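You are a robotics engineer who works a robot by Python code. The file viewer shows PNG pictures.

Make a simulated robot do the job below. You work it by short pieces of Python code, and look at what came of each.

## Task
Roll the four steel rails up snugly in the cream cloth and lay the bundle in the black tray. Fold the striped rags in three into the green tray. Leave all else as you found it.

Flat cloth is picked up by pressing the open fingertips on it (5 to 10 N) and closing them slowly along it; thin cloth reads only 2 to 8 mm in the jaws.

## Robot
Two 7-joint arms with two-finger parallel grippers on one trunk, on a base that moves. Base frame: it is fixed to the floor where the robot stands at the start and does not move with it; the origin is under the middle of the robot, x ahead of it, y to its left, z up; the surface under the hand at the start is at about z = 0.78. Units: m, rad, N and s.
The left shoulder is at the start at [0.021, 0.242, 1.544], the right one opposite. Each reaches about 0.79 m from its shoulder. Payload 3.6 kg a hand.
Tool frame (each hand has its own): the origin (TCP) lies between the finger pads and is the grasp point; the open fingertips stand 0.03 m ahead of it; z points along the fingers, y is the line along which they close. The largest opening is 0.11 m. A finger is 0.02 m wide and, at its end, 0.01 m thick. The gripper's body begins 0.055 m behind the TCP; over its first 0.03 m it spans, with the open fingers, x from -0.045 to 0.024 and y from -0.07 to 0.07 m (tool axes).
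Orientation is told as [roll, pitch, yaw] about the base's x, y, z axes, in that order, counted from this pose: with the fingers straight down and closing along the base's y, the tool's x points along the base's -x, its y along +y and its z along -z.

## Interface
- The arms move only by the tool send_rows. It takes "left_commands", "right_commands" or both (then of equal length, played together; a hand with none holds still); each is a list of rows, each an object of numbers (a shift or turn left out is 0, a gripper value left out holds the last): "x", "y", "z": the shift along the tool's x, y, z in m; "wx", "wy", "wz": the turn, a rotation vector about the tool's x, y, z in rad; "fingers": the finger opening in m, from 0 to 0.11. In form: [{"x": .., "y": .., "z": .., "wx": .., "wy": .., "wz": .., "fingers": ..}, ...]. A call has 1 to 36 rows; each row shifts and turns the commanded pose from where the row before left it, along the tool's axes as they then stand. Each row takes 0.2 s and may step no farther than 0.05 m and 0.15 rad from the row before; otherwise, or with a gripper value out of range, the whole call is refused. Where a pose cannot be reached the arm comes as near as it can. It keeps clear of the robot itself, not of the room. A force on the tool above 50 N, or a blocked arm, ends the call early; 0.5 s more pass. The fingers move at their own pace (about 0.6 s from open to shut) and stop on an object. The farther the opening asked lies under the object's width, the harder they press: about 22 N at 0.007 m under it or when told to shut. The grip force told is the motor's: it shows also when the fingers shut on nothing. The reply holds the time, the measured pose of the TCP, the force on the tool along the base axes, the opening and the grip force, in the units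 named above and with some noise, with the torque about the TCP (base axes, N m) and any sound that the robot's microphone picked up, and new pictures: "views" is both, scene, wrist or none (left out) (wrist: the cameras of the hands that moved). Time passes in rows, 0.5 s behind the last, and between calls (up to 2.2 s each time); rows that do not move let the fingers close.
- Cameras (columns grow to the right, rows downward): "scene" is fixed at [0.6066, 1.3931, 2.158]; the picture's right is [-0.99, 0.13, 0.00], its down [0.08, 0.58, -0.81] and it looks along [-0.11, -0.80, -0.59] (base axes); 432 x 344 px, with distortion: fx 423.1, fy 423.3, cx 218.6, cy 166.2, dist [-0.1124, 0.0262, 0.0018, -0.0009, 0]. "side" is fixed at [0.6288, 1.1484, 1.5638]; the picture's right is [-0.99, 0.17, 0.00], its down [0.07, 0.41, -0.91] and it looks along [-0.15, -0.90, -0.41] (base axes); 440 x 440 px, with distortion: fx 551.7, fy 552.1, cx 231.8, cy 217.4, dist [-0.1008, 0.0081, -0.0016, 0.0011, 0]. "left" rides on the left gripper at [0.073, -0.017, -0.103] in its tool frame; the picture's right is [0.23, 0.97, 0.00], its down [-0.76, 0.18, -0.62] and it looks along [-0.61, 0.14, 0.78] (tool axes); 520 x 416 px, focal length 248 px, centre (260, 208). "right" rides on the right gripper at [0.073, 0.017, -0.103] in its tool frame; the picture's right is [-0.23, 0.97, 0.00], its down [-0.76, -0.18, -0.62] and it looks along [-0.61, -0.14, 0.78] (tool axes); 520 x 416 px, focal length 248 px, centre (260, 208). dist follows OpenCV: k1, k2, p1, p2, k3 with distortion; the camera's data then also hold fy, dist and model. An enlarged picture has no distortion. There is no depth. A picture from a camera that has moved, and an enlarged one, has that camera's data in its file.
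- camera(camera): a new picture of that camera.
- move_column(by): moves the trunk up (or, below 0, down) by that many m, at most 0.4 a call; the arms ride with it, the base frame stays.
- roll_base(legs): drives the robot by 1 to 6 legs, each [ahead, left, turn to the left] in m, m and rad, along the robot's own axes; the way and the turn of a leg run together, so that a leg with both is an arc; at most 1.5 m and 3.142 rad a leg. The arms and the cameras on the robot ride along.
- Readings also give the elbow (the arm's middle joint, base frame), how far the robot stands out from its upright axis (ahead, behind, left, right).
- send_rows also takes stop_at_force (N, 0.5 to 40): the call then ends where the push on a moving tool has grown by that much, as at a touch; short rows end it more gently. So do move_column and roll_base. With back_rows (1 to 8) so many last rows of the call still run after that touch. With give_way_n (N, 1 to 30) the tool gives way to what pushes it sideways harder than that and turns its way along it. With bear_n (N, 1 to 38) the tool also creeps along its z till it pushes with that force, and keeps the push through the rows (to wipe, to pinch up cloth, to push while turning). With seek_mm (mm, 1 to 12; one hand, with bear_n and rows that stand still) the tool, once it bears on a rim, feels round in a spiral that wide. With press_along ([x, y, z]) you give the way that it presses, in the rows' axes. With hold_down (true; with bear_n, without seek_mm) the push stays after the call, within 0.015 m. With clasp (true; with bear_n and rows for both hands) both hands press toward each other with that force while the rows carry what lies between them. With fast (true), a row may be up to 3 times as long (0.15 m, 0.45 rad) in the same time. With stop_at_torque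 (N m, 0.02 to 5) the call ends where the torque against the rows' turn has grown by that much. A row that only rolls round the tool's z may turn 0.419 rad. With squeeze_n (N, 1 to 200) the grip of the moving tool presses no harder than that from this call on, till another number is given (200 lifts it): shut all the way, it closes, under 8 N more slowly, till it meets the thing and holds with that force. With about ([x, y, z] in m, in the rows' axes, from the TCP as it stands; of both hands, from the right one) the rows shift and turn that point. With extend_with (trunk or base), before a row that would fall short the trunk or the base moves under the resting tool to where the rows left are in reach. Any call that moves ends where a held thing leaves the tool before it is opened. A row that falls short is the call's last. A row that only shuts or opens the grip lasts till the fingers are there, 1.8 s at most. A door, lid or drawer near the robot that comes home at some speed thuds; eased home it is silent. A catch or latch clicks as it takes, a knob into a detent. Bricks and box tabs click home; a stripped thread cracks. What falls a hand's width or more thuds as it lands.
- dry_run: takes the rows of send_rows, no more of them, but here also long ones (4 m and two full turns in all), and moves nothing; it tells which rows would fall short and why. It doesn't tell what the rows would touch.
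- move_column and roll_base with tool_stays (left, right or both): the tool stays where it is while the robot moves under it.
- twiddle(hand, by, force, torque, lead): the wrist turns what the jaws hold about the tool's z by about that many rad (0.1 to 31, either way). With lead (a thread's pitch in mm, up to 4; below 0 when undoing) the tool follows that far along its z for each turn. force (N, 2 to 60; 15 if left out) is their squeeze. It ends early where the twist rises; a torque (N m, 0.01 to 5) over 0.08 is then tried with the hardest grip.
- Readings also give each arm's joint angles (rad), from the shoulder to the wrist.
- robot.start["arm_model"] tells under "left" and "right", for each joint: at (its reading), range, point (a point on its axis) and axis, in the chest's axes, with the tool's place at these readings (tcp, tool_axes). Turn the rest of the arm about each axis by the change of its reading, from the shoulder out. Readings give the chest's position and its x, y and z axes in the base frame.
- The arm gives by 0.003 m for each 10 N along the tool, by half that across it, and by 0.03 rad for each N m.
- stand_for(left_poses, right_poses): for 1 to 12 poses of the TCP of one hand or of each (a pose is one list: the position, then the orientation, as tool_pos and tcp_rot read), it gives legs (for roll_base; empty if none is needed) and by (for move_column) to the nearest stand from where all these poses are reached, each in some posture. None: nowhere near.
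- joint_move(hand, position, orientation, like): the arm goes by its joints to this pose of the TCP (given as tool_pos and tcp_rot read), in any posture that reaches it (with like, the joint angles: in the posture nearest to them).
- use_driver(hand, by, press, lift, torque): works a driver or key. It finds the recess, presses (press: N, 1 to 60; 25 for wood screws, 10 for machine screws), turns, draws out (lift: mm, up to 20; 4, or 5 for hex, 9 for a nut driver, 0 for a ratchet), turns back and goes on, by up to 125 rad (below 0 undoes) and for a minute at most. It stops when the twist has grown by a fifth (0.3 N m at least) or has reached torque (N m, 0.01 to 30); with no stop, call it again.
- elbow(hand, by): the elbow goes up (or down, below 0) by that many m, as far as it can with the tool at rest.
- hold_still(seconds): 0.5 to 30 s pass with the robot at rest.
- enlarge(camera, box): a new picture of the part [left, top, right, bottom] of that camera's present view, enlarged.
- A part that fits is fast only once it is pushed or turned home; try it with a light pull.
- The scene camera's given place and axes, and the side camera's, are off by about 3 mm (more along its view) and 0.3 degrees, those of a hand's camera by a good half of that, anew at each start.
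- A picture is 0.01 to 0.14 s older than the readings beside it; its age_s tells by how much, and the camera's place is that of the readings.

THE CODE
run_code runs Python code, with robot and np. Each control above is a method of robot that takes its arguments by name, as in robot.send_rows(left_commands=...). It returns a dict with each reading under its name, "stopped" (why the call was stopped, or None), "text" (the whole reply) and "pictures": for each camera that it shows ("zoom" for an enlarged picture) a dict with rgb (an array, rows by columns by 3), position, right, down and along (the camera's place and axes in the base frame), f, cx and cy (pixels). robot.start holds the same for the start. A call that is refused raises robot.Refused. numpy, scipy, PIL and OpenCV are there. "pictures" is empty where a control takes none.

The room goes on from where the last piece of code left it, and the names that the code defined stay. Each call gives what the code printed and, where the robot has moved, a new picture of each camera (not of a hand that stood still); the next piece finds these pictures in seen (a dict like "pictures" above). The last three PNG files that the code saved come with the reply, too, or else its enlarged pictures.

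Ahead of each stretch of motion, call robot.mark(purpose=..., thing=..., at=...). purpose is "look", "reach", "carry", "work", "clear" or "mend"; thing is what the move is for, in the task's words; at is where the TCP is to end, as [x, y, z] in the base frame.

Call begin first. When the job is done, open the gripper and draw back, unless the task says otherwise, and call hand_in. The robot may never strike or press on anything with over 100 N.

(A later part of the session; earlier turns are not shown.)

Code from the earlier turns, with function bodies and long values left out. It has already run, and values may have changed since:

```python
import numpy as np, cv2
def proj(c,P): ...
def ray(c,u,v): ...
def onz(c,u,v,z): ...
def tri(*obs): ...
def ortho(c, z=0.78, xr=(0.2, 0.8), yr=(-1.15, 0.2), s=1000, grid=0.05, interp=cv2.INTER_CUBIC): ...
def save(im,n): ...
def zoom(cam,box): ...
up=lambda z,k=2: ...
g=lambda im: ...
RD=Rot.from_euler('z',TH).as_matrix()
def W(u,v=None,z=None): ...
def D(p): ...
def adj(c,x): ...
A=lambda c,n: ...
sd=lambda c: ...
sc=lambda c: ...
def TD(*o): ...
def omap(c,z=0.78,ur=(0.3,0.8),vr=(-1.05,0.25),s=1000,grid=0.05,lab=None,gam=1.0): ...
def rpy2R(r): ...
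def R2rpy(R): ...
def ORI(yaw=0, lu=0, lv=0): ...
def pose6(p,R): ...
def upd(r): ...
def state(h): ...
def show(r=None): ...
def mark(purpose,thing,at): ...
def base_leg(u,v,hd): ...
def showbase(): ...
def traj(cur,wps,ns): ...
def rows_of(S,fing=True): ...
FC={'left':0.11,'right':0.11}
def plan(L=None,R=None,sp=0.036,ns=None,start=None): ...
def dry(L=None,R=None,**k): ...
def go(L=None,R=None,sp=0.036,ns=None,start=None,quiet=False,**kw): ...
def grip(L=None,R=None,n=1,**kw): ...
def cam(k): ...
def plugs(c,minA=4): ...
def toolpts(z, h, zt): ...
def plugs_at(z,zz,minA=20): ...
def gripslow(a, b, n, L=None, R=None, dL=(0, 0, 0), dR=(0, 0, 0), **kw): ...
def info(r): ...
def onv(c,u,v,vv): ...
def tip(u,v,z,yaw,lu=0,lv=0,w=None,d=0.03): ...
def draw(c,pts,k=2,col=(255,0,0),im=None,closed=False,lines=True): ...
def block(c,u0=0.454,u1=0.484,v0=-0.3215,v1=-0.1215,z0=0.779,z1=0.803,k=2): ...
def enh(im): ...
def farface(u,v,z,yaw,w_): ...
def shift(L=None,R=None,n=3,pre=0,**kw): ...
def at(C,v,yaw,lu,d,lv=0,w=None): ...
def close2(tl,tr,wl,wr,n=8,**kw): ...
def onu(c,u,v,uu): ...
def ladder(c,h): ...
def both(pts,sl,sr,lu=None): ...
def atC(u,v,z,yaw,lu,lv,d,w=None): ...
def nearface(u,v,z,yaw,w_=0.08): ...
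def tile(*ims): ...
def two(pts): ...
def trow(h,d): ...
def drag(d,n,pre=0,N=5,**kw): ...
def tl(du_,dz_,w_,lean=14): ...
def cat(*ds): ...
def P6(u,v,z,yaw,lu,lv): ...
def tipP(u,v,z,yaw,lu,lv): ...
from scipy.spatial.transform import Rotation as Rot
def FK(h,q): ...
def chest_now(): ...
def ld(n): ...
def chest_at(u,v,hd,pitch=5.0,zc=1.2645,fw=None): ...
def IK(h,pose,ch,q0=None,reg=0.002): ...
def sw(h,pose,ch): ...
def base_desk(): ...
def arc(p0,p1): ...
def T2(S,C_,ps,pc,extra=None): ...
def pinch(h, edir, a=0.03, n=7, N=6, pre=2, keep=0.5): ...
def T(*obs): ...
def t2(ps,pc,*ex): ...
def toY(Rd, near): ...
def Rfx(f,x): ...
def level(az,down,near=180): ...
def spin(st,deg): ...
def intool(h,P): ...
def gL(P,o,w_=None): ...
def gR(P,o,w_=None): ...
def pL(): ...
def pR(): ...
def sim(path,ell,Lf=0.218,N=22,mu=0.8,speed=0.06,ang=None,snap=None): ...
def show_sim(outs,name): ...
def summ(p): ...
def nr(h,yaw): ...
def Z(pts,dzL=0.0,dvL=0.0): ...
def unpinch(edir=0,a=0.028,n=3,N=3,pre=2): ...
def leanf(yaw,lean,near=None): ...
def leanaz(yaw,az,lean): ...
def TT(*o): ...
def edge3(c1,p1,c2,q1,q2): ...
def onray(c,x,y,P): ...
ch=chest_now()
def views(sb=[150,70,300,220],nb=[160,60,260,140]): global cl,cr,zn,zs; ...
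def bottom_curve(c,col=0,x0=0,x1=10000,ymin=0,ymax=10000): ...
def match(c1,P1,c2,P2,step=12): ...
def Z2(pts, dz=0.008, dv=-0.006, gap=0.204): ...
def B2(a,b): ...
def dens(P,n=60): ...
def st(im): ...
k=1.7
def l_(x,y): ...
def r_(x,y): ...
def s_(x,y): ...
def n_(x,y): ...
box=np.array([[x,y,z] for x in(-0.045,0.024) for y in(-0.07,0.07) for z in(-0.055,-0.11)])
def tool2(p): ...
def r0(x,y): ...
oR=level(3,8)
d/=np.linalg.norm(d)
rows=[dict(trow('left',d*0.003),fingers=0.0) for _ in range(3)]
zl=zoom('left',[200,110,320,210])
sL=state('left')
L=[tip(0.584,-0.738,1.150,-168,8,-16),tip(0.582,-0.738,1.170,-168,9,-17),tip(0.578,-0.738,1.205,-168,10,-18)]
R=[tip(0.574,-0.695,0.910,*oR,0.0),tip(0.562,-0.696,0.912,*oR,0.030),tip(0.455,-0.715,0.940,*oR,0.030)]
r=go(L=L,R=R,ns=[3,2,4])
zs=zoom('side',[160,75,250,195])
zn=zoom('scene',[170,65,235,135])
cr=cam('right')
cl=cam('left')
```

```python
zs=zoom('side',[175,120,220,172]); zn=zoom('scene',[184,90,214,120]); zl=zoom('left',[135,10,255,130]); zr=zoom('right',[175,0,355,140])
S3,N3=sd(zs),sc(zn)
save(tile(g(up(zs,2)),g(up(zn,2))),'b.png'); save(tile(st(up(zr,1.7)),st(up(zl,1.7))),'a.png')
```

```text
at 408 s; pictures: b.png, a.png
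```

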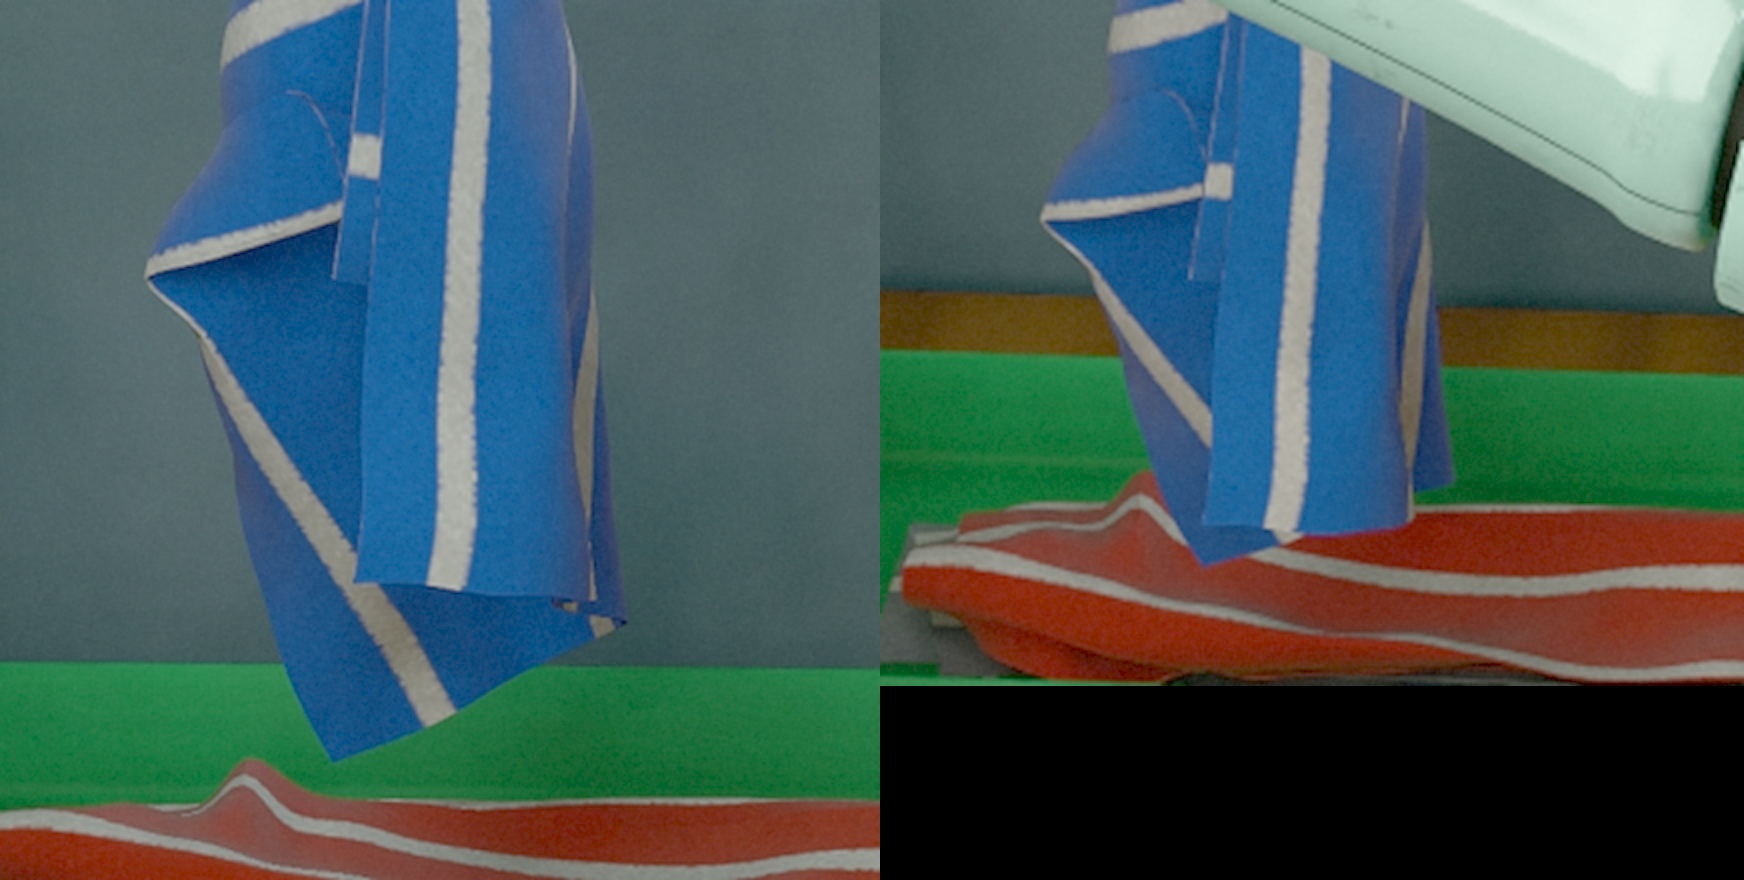

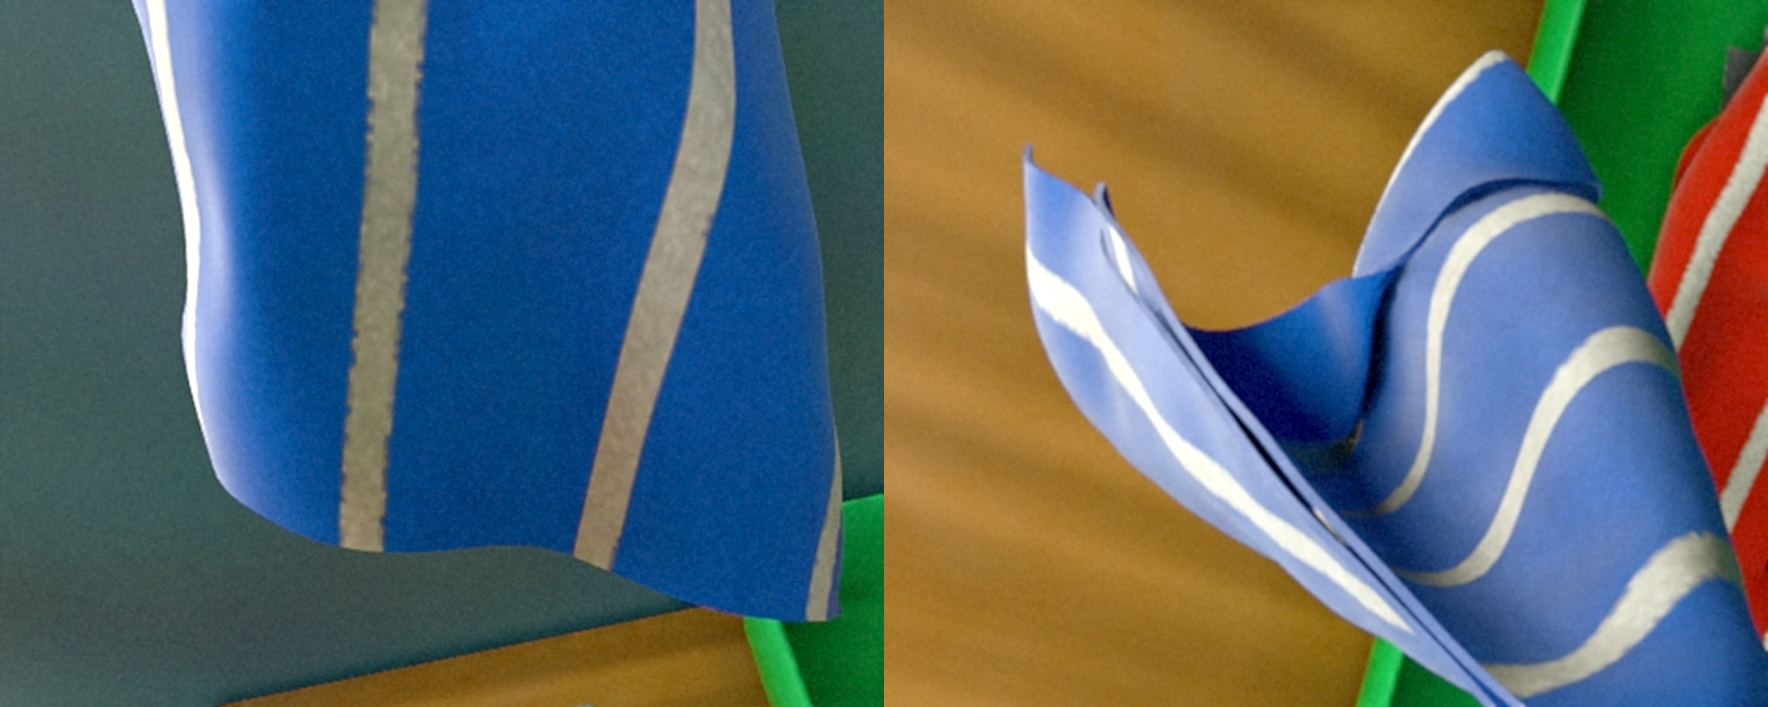

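```python
pts={}
for nm,a,b,c in [('A',(1028,146),(356,582),(1205,523)),('s0',(1027,243),(428,584),(1265,527)),('s1',(1030,290),(465,589),(1297,532)),('D',(1102,183),(333,277),(1190,278)),('lobe',(1497,52),(146,275),(1041,218))]:
    P=TT((zl,(a[0]-884)/k,a[1]/k),(S3,b[0]/2,b[1]/2),(N3,(c[0]-880)/2,c[1]/2)); pts[nm]=P[0]; print(nm,P)
pts['st2']=T((zr,360/k,550/k),(S3,590/2,598/2)); pts['st4']=T((zr,825/k,618/k),(S3,622/2,623/2)); pts['B']=T((S3,333/2,762/2),(N3,(1203-880)/2,566/2))
print(pts)
sL=state('left'); tL=sL[:3]+0.03*(RD.T@ORI(*sL[3:6]))[:,2]; print(tL)
for dg in (125,140,155):
    o=spin(sL,dg); print(dg,np.round(o,1),{n:np.round(Rot.from_euler('z',dg,degrees=True).apply(p-tL),3).tolist() for n,p in pts.items()})
    for P in [(0.60,-0.74,1.205),(0.62,-0.72,1.205)]:
        q,e,PP=IK('left',tip(*P,*o),ch,np.array([2.0,0.8,-1.5,1.8,2.3,-2.1,2.0])); print('   ',P,round(e,4),np.round(q,2),np.round(PP[3],2),np.round(PP[5],2))
```

```text
A (array([ 0.6063, -0.6694,  0.9438]), array([3. , 5.1, 2.1]))
s0 (array([ 0.5904, -0.6715,  0.9424]), array([1.8, 4.6, 2.8]))
s1 (array([ 0.5822, -0.6733,  0.9406]), array([1.4, 4.4, 3. ]))
D (array([ 0.6091, -0.6807,  1.0084]), array([1.7, 4.1, 2.4]))
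lobe (array([ 0.6567, -0.7432,  0.9911]), array([0.8, 2.7, 1.9]))
{'A': array([ 0.6063, -0.6694,  0.9438]), 's0': array([ 0.5904, -0.6715,  0.9424]), 's1': array([ 0.5822, -0.6733,  0.9406]), 'D': array([ 0.6091, -0.6807,  1.0084]), 'lobe': array([ 0.6567, -0.7432,  0.9911]), 'st2': array([ 0.5529, -0.7004,  0.9305]), 'st4': array([ 0.553 , -0.7845,  0.8974]), 'B': array([ 0.6242, -0.7936,  0.8604])}
[ 0.5776 -0.7379  1.2048]
125 [-46.1   9.6  18.1] {'A': [-0.073, -0.016, -0.261], 's0': [-0.062, -0.028, -0.262], 's1': [-0.056, -0.033, -0.264], 'D': [-0.065, -0.007, -0.196], 'lobe': [-0.041, 0.068, -0.214], 'st2': [-0.017, -0.042, -0.274], 'st4': [0.052, 0.007, -0.307], 'B': [0.019, 0.07, -0.344]}
    (0.6, -0.74, 1.205) 0.0244 [ 2.33  0.4  -2.01  1.28  2.85 -2.35  1.78] [ 0.58 -0.5   1.38] [ 0.56 -0.79  1.4 ]
    (0.62, -0.72, 1.205) 0.0214 [ 2.37  0.46 -2.08  1.32  2.85 -2.33  1.72] [ 0.59 -0.48  1.39] [ 0.58 -0.77  1.41]
140 [-30.3   4.5  20. ] {'A': [-0.066, -0.034, -0.261], 's0': [-0.052, -0.043, -0.262], 's1': [-0.045, -0.047, -0.264], 'D': [-0.061, -0.024, -0.196], 'lobe': [-0.057, 0.055, -0.214], 'st2': [-0.005, -0.045, -0.274], 'st4': [0.049, 0.02, -0.307], 'B': [0.0, 0.073, -0.344]}
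    (0.6, -0.74, 1.205) 0.0375 [ 2.29  0.43 -1.96  1.27  2.85 -2.36  2.04] [ 0.59 -0.5   1.37] [ 0.57 -0.79  1.4 ]
    (0.62, -0.72, 1.205) 0.035 [ 2.34  0.49 -2.03  1.3   2.85 -2.34  1.98] [ 0.59 -0.48  1.38] [ 0.59 -0.77  1.4 ]
155 [-14.3  -1.1  20.4] {'A': [-0.055, -0.05, -0.261], 's0': [-0.04, -0.055, -0.262], 's1': [-0.031, -0.057, -0.264], 'D': [-0.053, -0.039, -0.196], 'lobe': [-0.069, 0.038, -0.214], 'st2': [0.007, -0.044, -0.274], 'st4': [0.042, 0.032, -0.307], 'B': [-0.019, 0.07, -0.344]}
    (0.6, -0.74, 1.205) 0.0476 [ 2.24  0.47 -1.89  1.25  2.85 -2.37  2.3 ] [ 0.6  -0.5   1.36] [ 0.59 -0.78  1.4 ]
    (0.62, -0.72, 1.205) 0.0458 [ 2.29  0.53 -1.96  1.29  2.85 -2.35  2.24] [ 0.6  -0.48  1.36] [ 0.6  -0.77  1.4 ]
at 408 s; pictures: none, as the robot has not moved
```

```python
L=[tip(0.588,-0.737,1.203,-120,14,-13),tip(0.597,-0.735,1.202,-72,16,-8),tip(0.602,-0.733,1.200,-24,15,-3)]
oR=level(-20,8)
R=[tip(0.456,-0.720,0.942,*level(-3,8),0.030),tip(0.462,-0.733,0.946,*level(-12,8),0.030),tip(0.475,-0.748,0.952,*oR,0.030)]
dry(L=L,R=R)
dry(R=R+[tip(0.56,-0.782,0.95,*oR)])
q=None
for w in L:
    q,e,P=IK('left',w,ch,q); print(round(e,4),np.round(q,2),np.round(P[3],2),np.round(P[5],2))
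q=None
for w in R+[tip(0.56,-0.782,0.95,*oR)]:
    q,e,P=IK('right',w,ch,q); print(round(e,4),np.round(q,2),np.round(P[3],2),np.round(P[5],2))
```

```text
24 rows: every row is in reach
8 rows: every row is in reach
0.0 [ 2.19  0.75 -1.58  1.77  2.4  -2.11  0.59] [ 0.64 -0.43  1.33] [ 0.54 -0.69  1.41]
0.0 [ 2.35  0.68 -1.83  1.7   2.45 -2.02  1.33] [ 0.62 -0.43  1.37] [ 0.54 -0.7   1.41]
0.0 [ 2.49  0.58 -2.07  1.62  2.56 -1.91  2.02] [ 0.6  -0.44  1.4 ] [ 0.55 -0.72  1.41]
0.0 [ 0.94  0.42 -1.64  1.98 -0.42 -0.79 -1.45] [-0.01 -0.86  1.01] [ 0.24 -0.71  0.97]
0.0 [ 0.87  0.36 -1.58  1.97 -0.36 -0.99 -1.47] [ 0.   -0.84  0.99] [ 0.25 -0.69  0.98]
0.0 [ 0.82  0.28 -1.51  1.93 -0.31 -1.15 -1.47] [ 0.02 -0.82  0.98] [ 0.27 -0.67  0.98]
0.0 [ 0.95  0.09 -1.48  1.56 -0.3  -0.96 -1.44] [ 0.09 -0.82  1.  ] [ 0.36 -0.71  0.98]
at 408 s; pictures: scene, side
```

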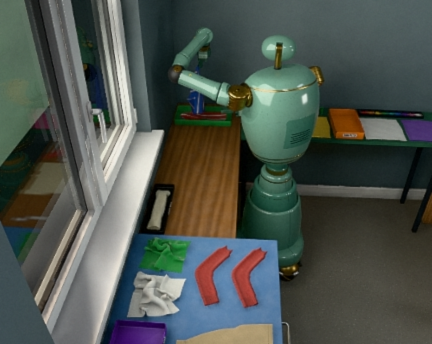

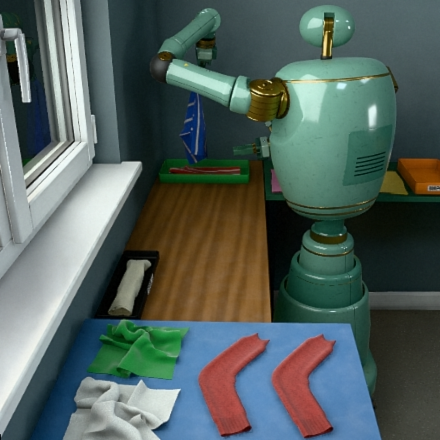

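```python
mark('reach','blue striped rag',tip(0.56,-0.782,0.95,*oR))
r=go(L=L,R=R)
zs=zoom('side',[175,110,235,172]); zn=zoom('scene',[184,85,222,122]); cr=cam('right'); cl=cam('left')
S3,N3=sd(zs),sc(zn)
save(tile(g(up(zs,2)),g(up(zn,2))),'b.png'); save(tile(g(up(cr,1.7)),g(up(cl,1.7))),'a.png')
```

```text
["left joints allow a turn about the tool's z of: [5.76, -1.222]", "right joints allow a turn about the tool's z of: [2.443, -2.967]"]
left p [ 0.5948 -0.7314  1.2289] o [-24.   14.7  -3.1] w 0.002 gf 22.4 F [0.  0.4 0.4] elb [ 0.59 -0.44  1.4 ] q [ 2.5   0.58 -2.09  1.61  2.57 -1.9   2.01]
right p [ 0.4477 -0.7384  0.956 ] o [177.3  81.4 -19.9] w 0.0299 gf 0.1 F [-0.4 -1.1  1.6] elb [ 0.02 -0.82  0.98] q [ 0.82  0.28 -1.51  1.93 -0.3  -1.15 -1.48]
at 414 s; pictures: scene, right, left, side, b.png, a.png
```

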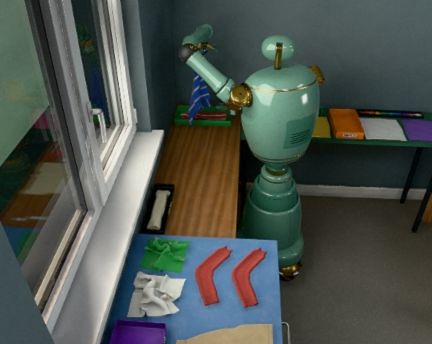

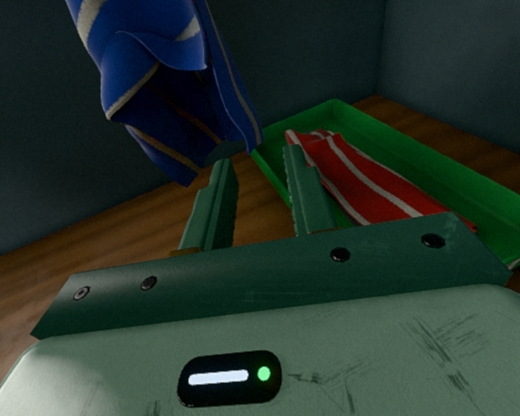

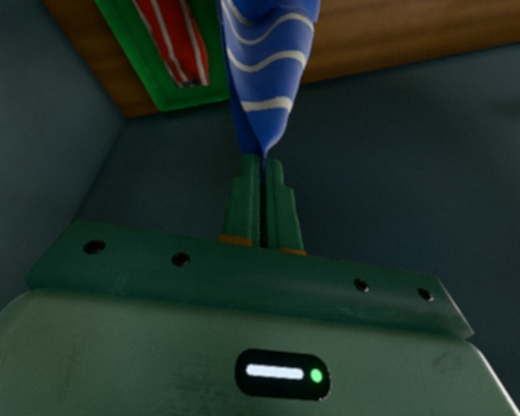

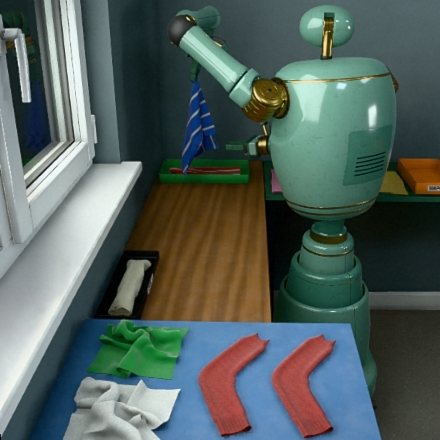

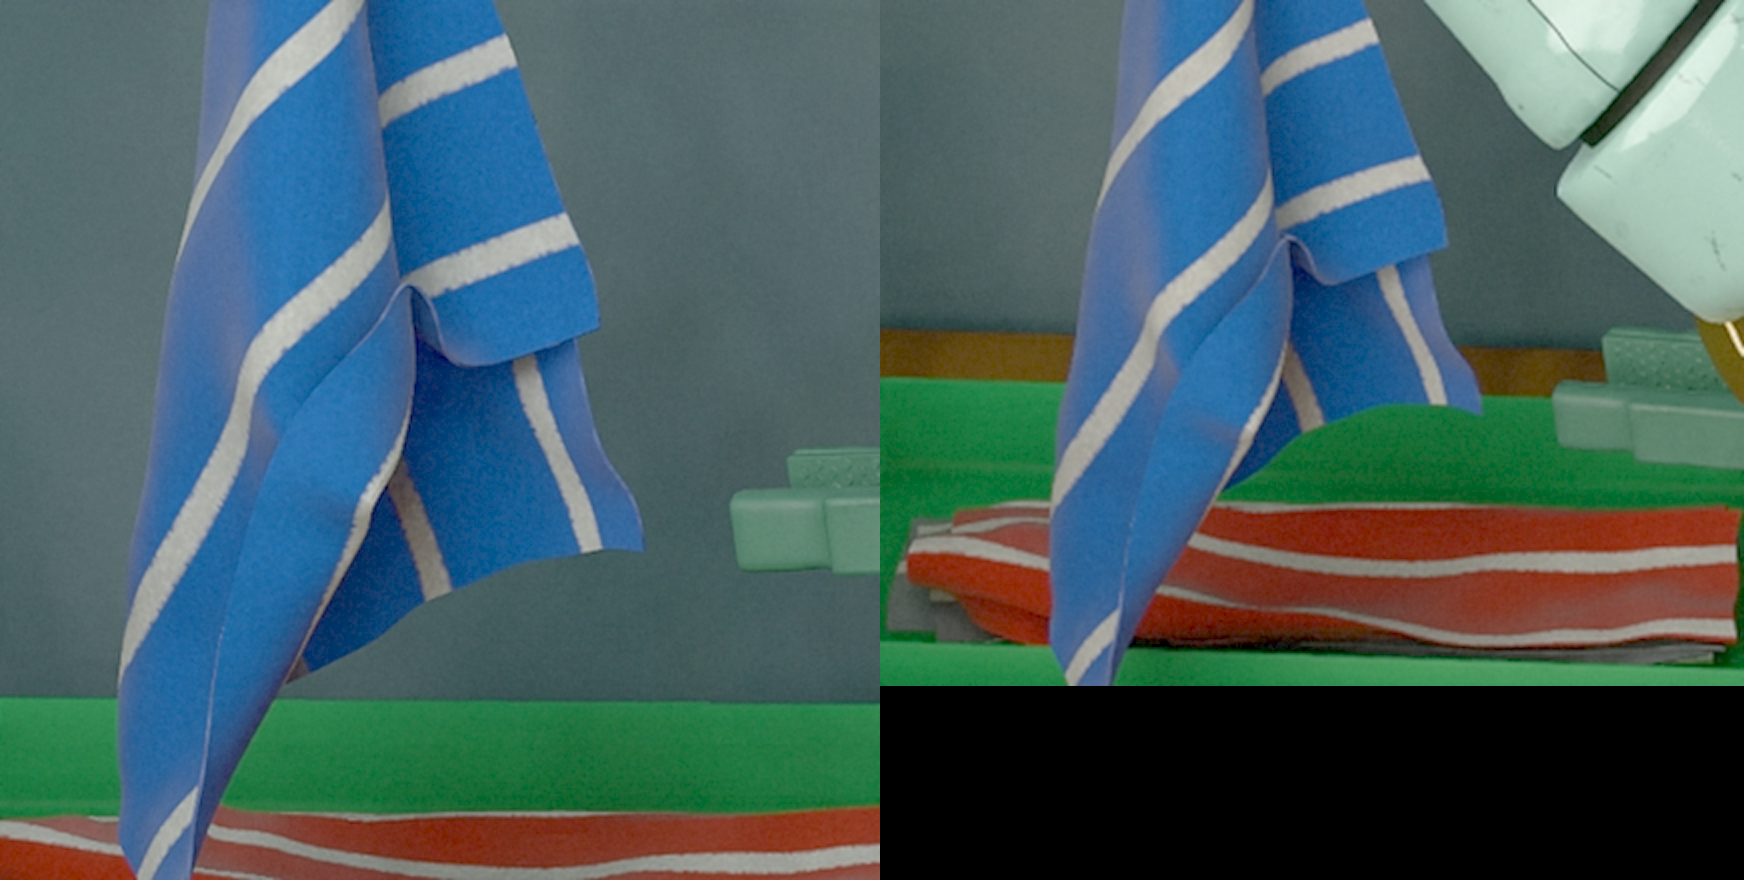

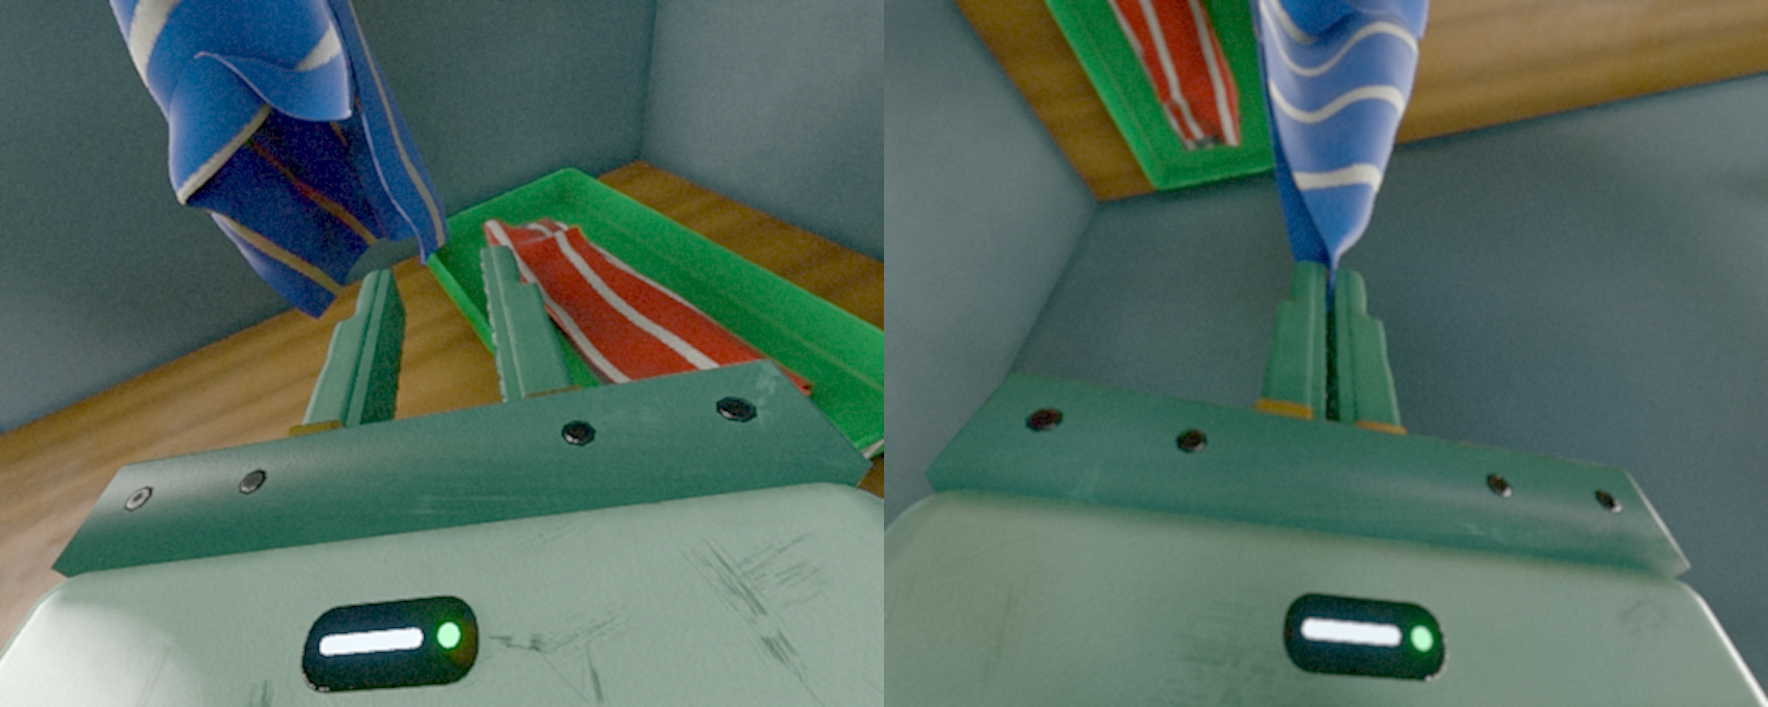

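```python
zr=zoom('right',[215,100,295,170])
def c_(x,y): return (cr,x/k,y/k)
def s3(x,y): return (S3,x/2,y/2)
def n3(x,y): return (N3,(x-880)/2,y/2)
PA=TT(c_(424,264),s3(643,551),n3(1481,414)); P0=TT(c_(438,250),s3(603,549),n3(1447,404)); P1=TT(c_(445,243),s3(582,552),n3(1428,404)); PD=TT(c_(350,117),s3(598,328),n3(1447,246))
for n,P in [('A',PA),('s0',P0),('s1',P1),('D',PD)]: print(n,P,intool('right',P[0]))
for p in [(420,240),(400,208),(378,165),(362,110)]:
    es=dens([(643,551),(640,515),(628,487),(600,440),(585,390),(578,338)],200)/2
    m=match(cr,np.array([p])/k,S3,es,1)[0]; print(p,np.round(m,4),intool('right',m[:3]))
save(st(up(zr,1.7)),'a.png')
```

```text
A (array([ 0.509 , -0.751 ,  0.9404]), array([0.3, 1.3, 1.4])) [-0.0067 -0.0092  0.0635]
s0 (array([ 0.5206, -0.7615,  0.9375]), array([1. , 1.4, 2. ])) [-0.0075 -0.0033  0.0783]
s1 (array([ 0.5271, -0.767 ,  0.9348]), array([0.5, 1.9, 2.1])) [-0.0091 -0.0004  0.0865]
D (array([ 0.5191, -0.7442,  1.0026]), array([2.8, 1.3, 2.1])) [ 0.056  -0.0188  0.0618]
(420, 240) [ 0.5091 -0.7524  0.9515  0.0285] [ 0.0044 -0.0079  0.0625]
(400, 208) [ 0.5148 -0.7494  0.9647  0.1069] [ 0.0181 -0.0126  0.0649]
(378, 165) [ 0.5209 -0.7474  0.9809  0.1187] [ 0.0349 -0.0165  0.0676]
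(362, 110) [ 0.5239 -0.7487  0.9993  0.041 ] [ 0.0535 -0.0162  0.0682]
at 414 s; pictures: a.png
```

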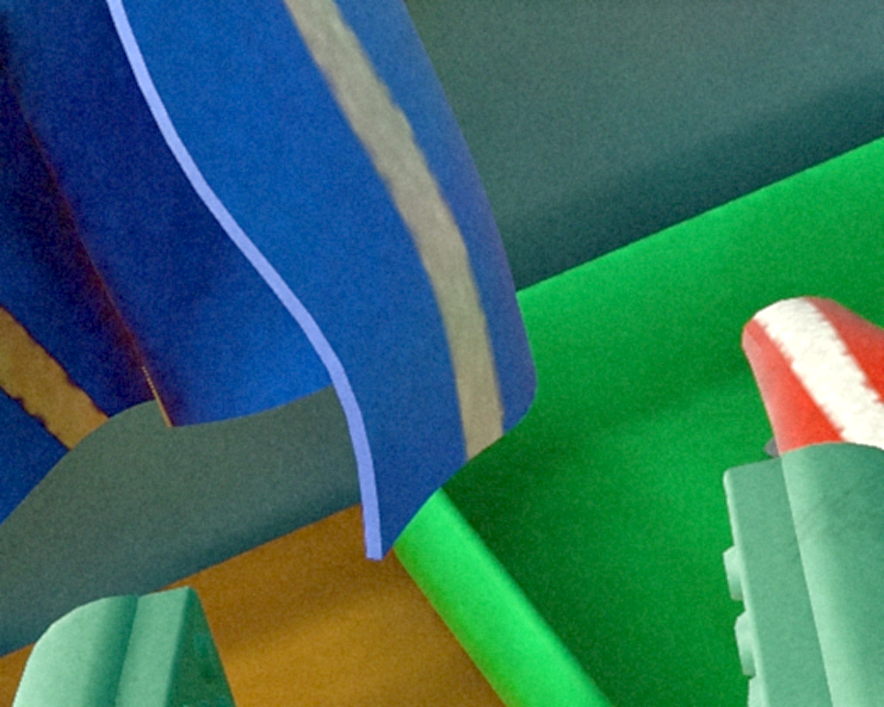

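```python
mark('reach','blue striped rag',(0.500,-0.750,0.952))
rows=[{'x':0.003,'y':-0.008,'z':0.018},{'x':0.001,'y':-0.0005,'z':0.020},{'y':0.0005,'z':0.018}]
r=upd(robot.send_rows(right_commands=rows)); show(r)
zr=zoom('right',[190,90,330,220]); zs=zoom('side',[195,125,235,165])
S3=sd(zs)
save(tile(st(up(zr,1.7)),g(up(zs,1.6))),'a.png')
```

```text
left p [ 0.5945 -0.7316  1.2288] o [-24.1  14.7  -3. ] w 0.002 gf 22.3 F [-0.3 -0.3  0.3] elb [ 0.59 -0.44  1.4 ] q [ 2.5   0.58 -2.09  1.61  2.57 -1.9   2.01]
right p [ 0.5027 -0.7503  0.9528] o [177.3  81.5 -19.9] w 0.0299 gf 0.1 F [ 0.  -1.   1.8] elb [ 0.07 -0.82  0.99] q [ 0.89  0.14 -1.5   1.7  -0.3  -1.05 -1.46]
at 415 s; pictures: scene, right, side, a.png
```

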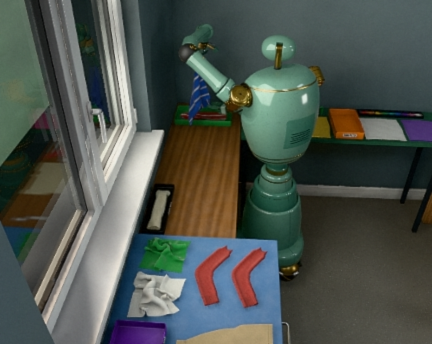

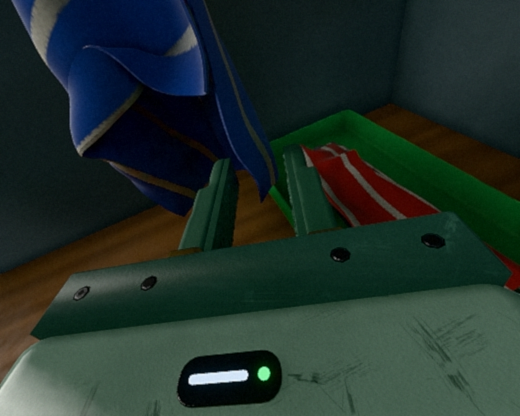

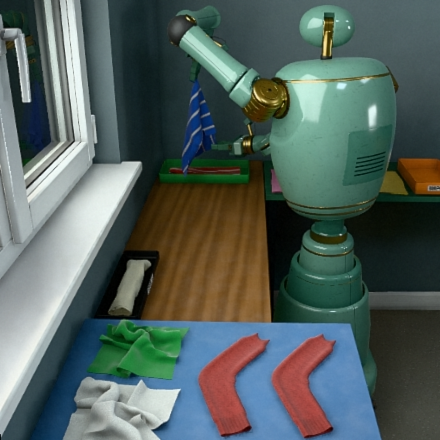

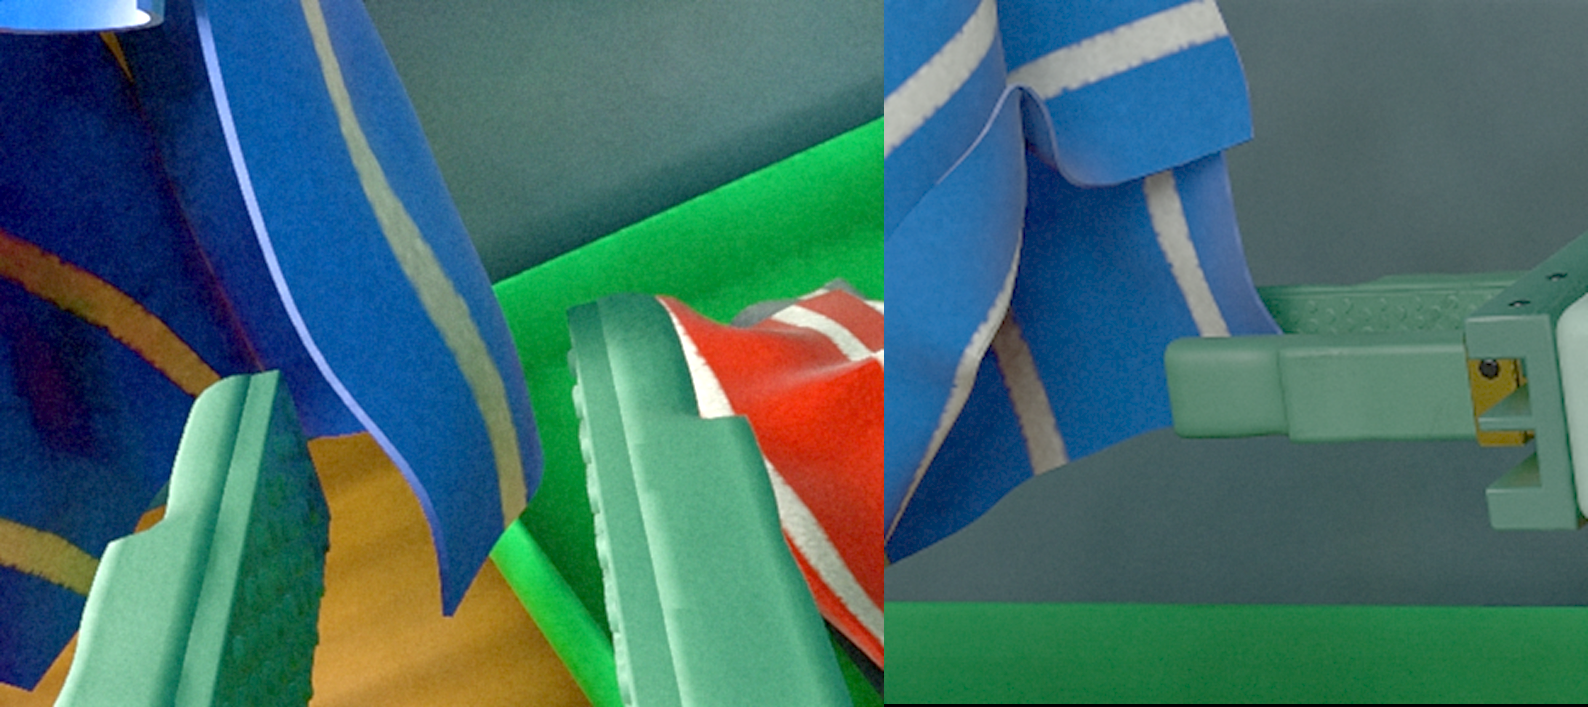

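```python
r=upd(robot.send_rows(right_commands=[{'fingers':0.0}])); FC['right']=0.0; show(r)
L=[tip(0.632,-0.772,1.192,-44,17,-13),tip(0.678,-0.835,1.140,-67,22,-28),tip(0.703,-0.885,1.085,-88,25,-40)]
R=[tip(0.487,-0.792,1.035,179,57,-16),tip(0.457,-0.840,1.078,180,30,-12),tip(0.449,-0.873,1.075,180,10,-10)]
dry(L=L,R=R,ns=[5,5,5])
q=None
for w in L+[tip(0.707,-0.96,0.97,-88,25,-40),tip(0.707,-0.865,0.89,-88,25,-40),tip(0.707,-0.925,0.825,-88,22,-28)]:
    q,e,P=IK('left',w,ch,q); Rg=RD.T@ORI(*w[3:6]); print(round(e,4),np.round(q,2),np.round(P[3],2),np.round(P[5],2),'body max u',round((np.array(w[:3])+box@Rg.T)[:,0].max(),3),'min z',round((np.array(w[:3])+box@Rg.T)[:,2].min(),3))
```

```text
left p [ 0.5947 -0.7316  1.2287] o [-24.1  14.7  -3. ] w 0.002 gf 22.2 F [-0.3 -0.3  0.3] elb [ 0.59 -0.44  1.4 ] q [ 2.5   0.58 -2.09  1.61  2.57 -1.9   2.01]
right p [ 0.5026 -0.7503  0.9526] o [177.3  81.4 -19.8] w 0.002 gf 21.7 F [-0.3 -0.9  1.7] elb [ 0.07 -0.82  0.99] q [ 0.89  0.14 -1.5   1.7  -0.3  -1.05 -1.46]
15 rows: every row is in reach
0.0 [ 2.36  0.65 -1.94  1.59  2.3  -1.78  1.59] [ 0.62 -0.44  1.37] [ 0.57 -0.72  1.4 ] body max u 0.686 min z 1.259
0.0 [ 2.13  0.72 -1.86  1.58  1.8  -1.39  1.02] [ 0.64 -0.44  1.31] [ 0.61 -0.73  1.32] body max u 0.723 min z 1.184
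0.0 [ 1.94  0.72 -1.86  1.52  1.43 -1.    0.56] [ 0.65 -0.46  1.27] [ 0.63 -0.74  1.24] body max u 0.745 min z 1.102
0.0 [ 1.68  0.43 -1.88  1.05  1.31 -0.73  0.44] [ 0.61 -0.54  1.2 ] [ 0.64 -0.82  1.12] body max u 0.749 min z 0.987
0.0 [ 1.49  0.71 -1.82  1.43  0.87 -0.74  0.74] [ 0.65 -0.46  1.16] [ 0.64 -0.72  1.04] body max u 0.749 min z 0.907
0.0001 [ 1.37  0.29 -1.7   0.74  1.29 -0.8   0.3 ] [ 0.57 -0.56  1.11] [ 0.63 -0.82  1.01] body max u 0.748 min z 0.859
at 416 s; pictures: scene, right, side
```

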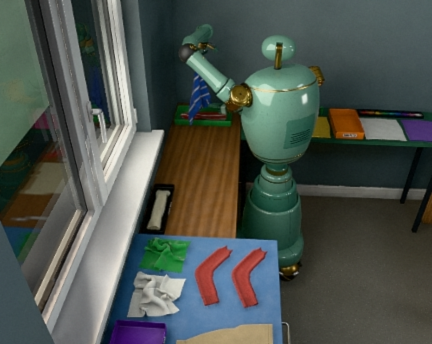

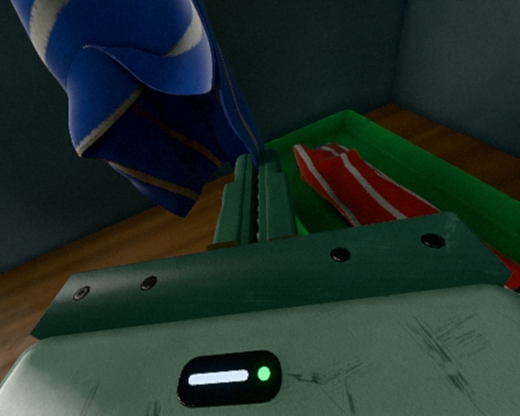

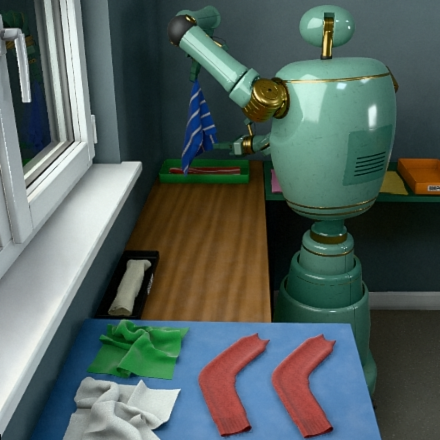

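```python
mark('carry','blue striped rag',L[-1])
r=go(L=L,R=R,ns=[5,5,5])
views([158,95,258,190],[170,65,245,130])
```

```text
["left joints allow a turn about the tool's z of: [3.491, -2.443]", "right joints allow a turn about the tool's z of: [5.934, -0.873]"]
left p [ 0.6929 -0.8649  1.1057] o [-87.8  25.  -40. ] w 0.002 gf 22.3 F [-3.   0.   0.3] elb [ 0.65 -0.45  1.25] q [ 1.85  0.74 -1.72  1.52  1.4  -1.09  0.56]
right p [ 0.4433 -0.8675  1.1037] o [180.   10.3 -10. ] w 0.002 gf 21.9 F [ 2.4 -0.5  0.4] elb [ 0.13 -0.89  1.22] q [ 1.71  0.1  -1.34  1.36  2.01 -2.06 -2.18]
at 421 s; pictures: scene, right, left, side, b.png, a.png
```

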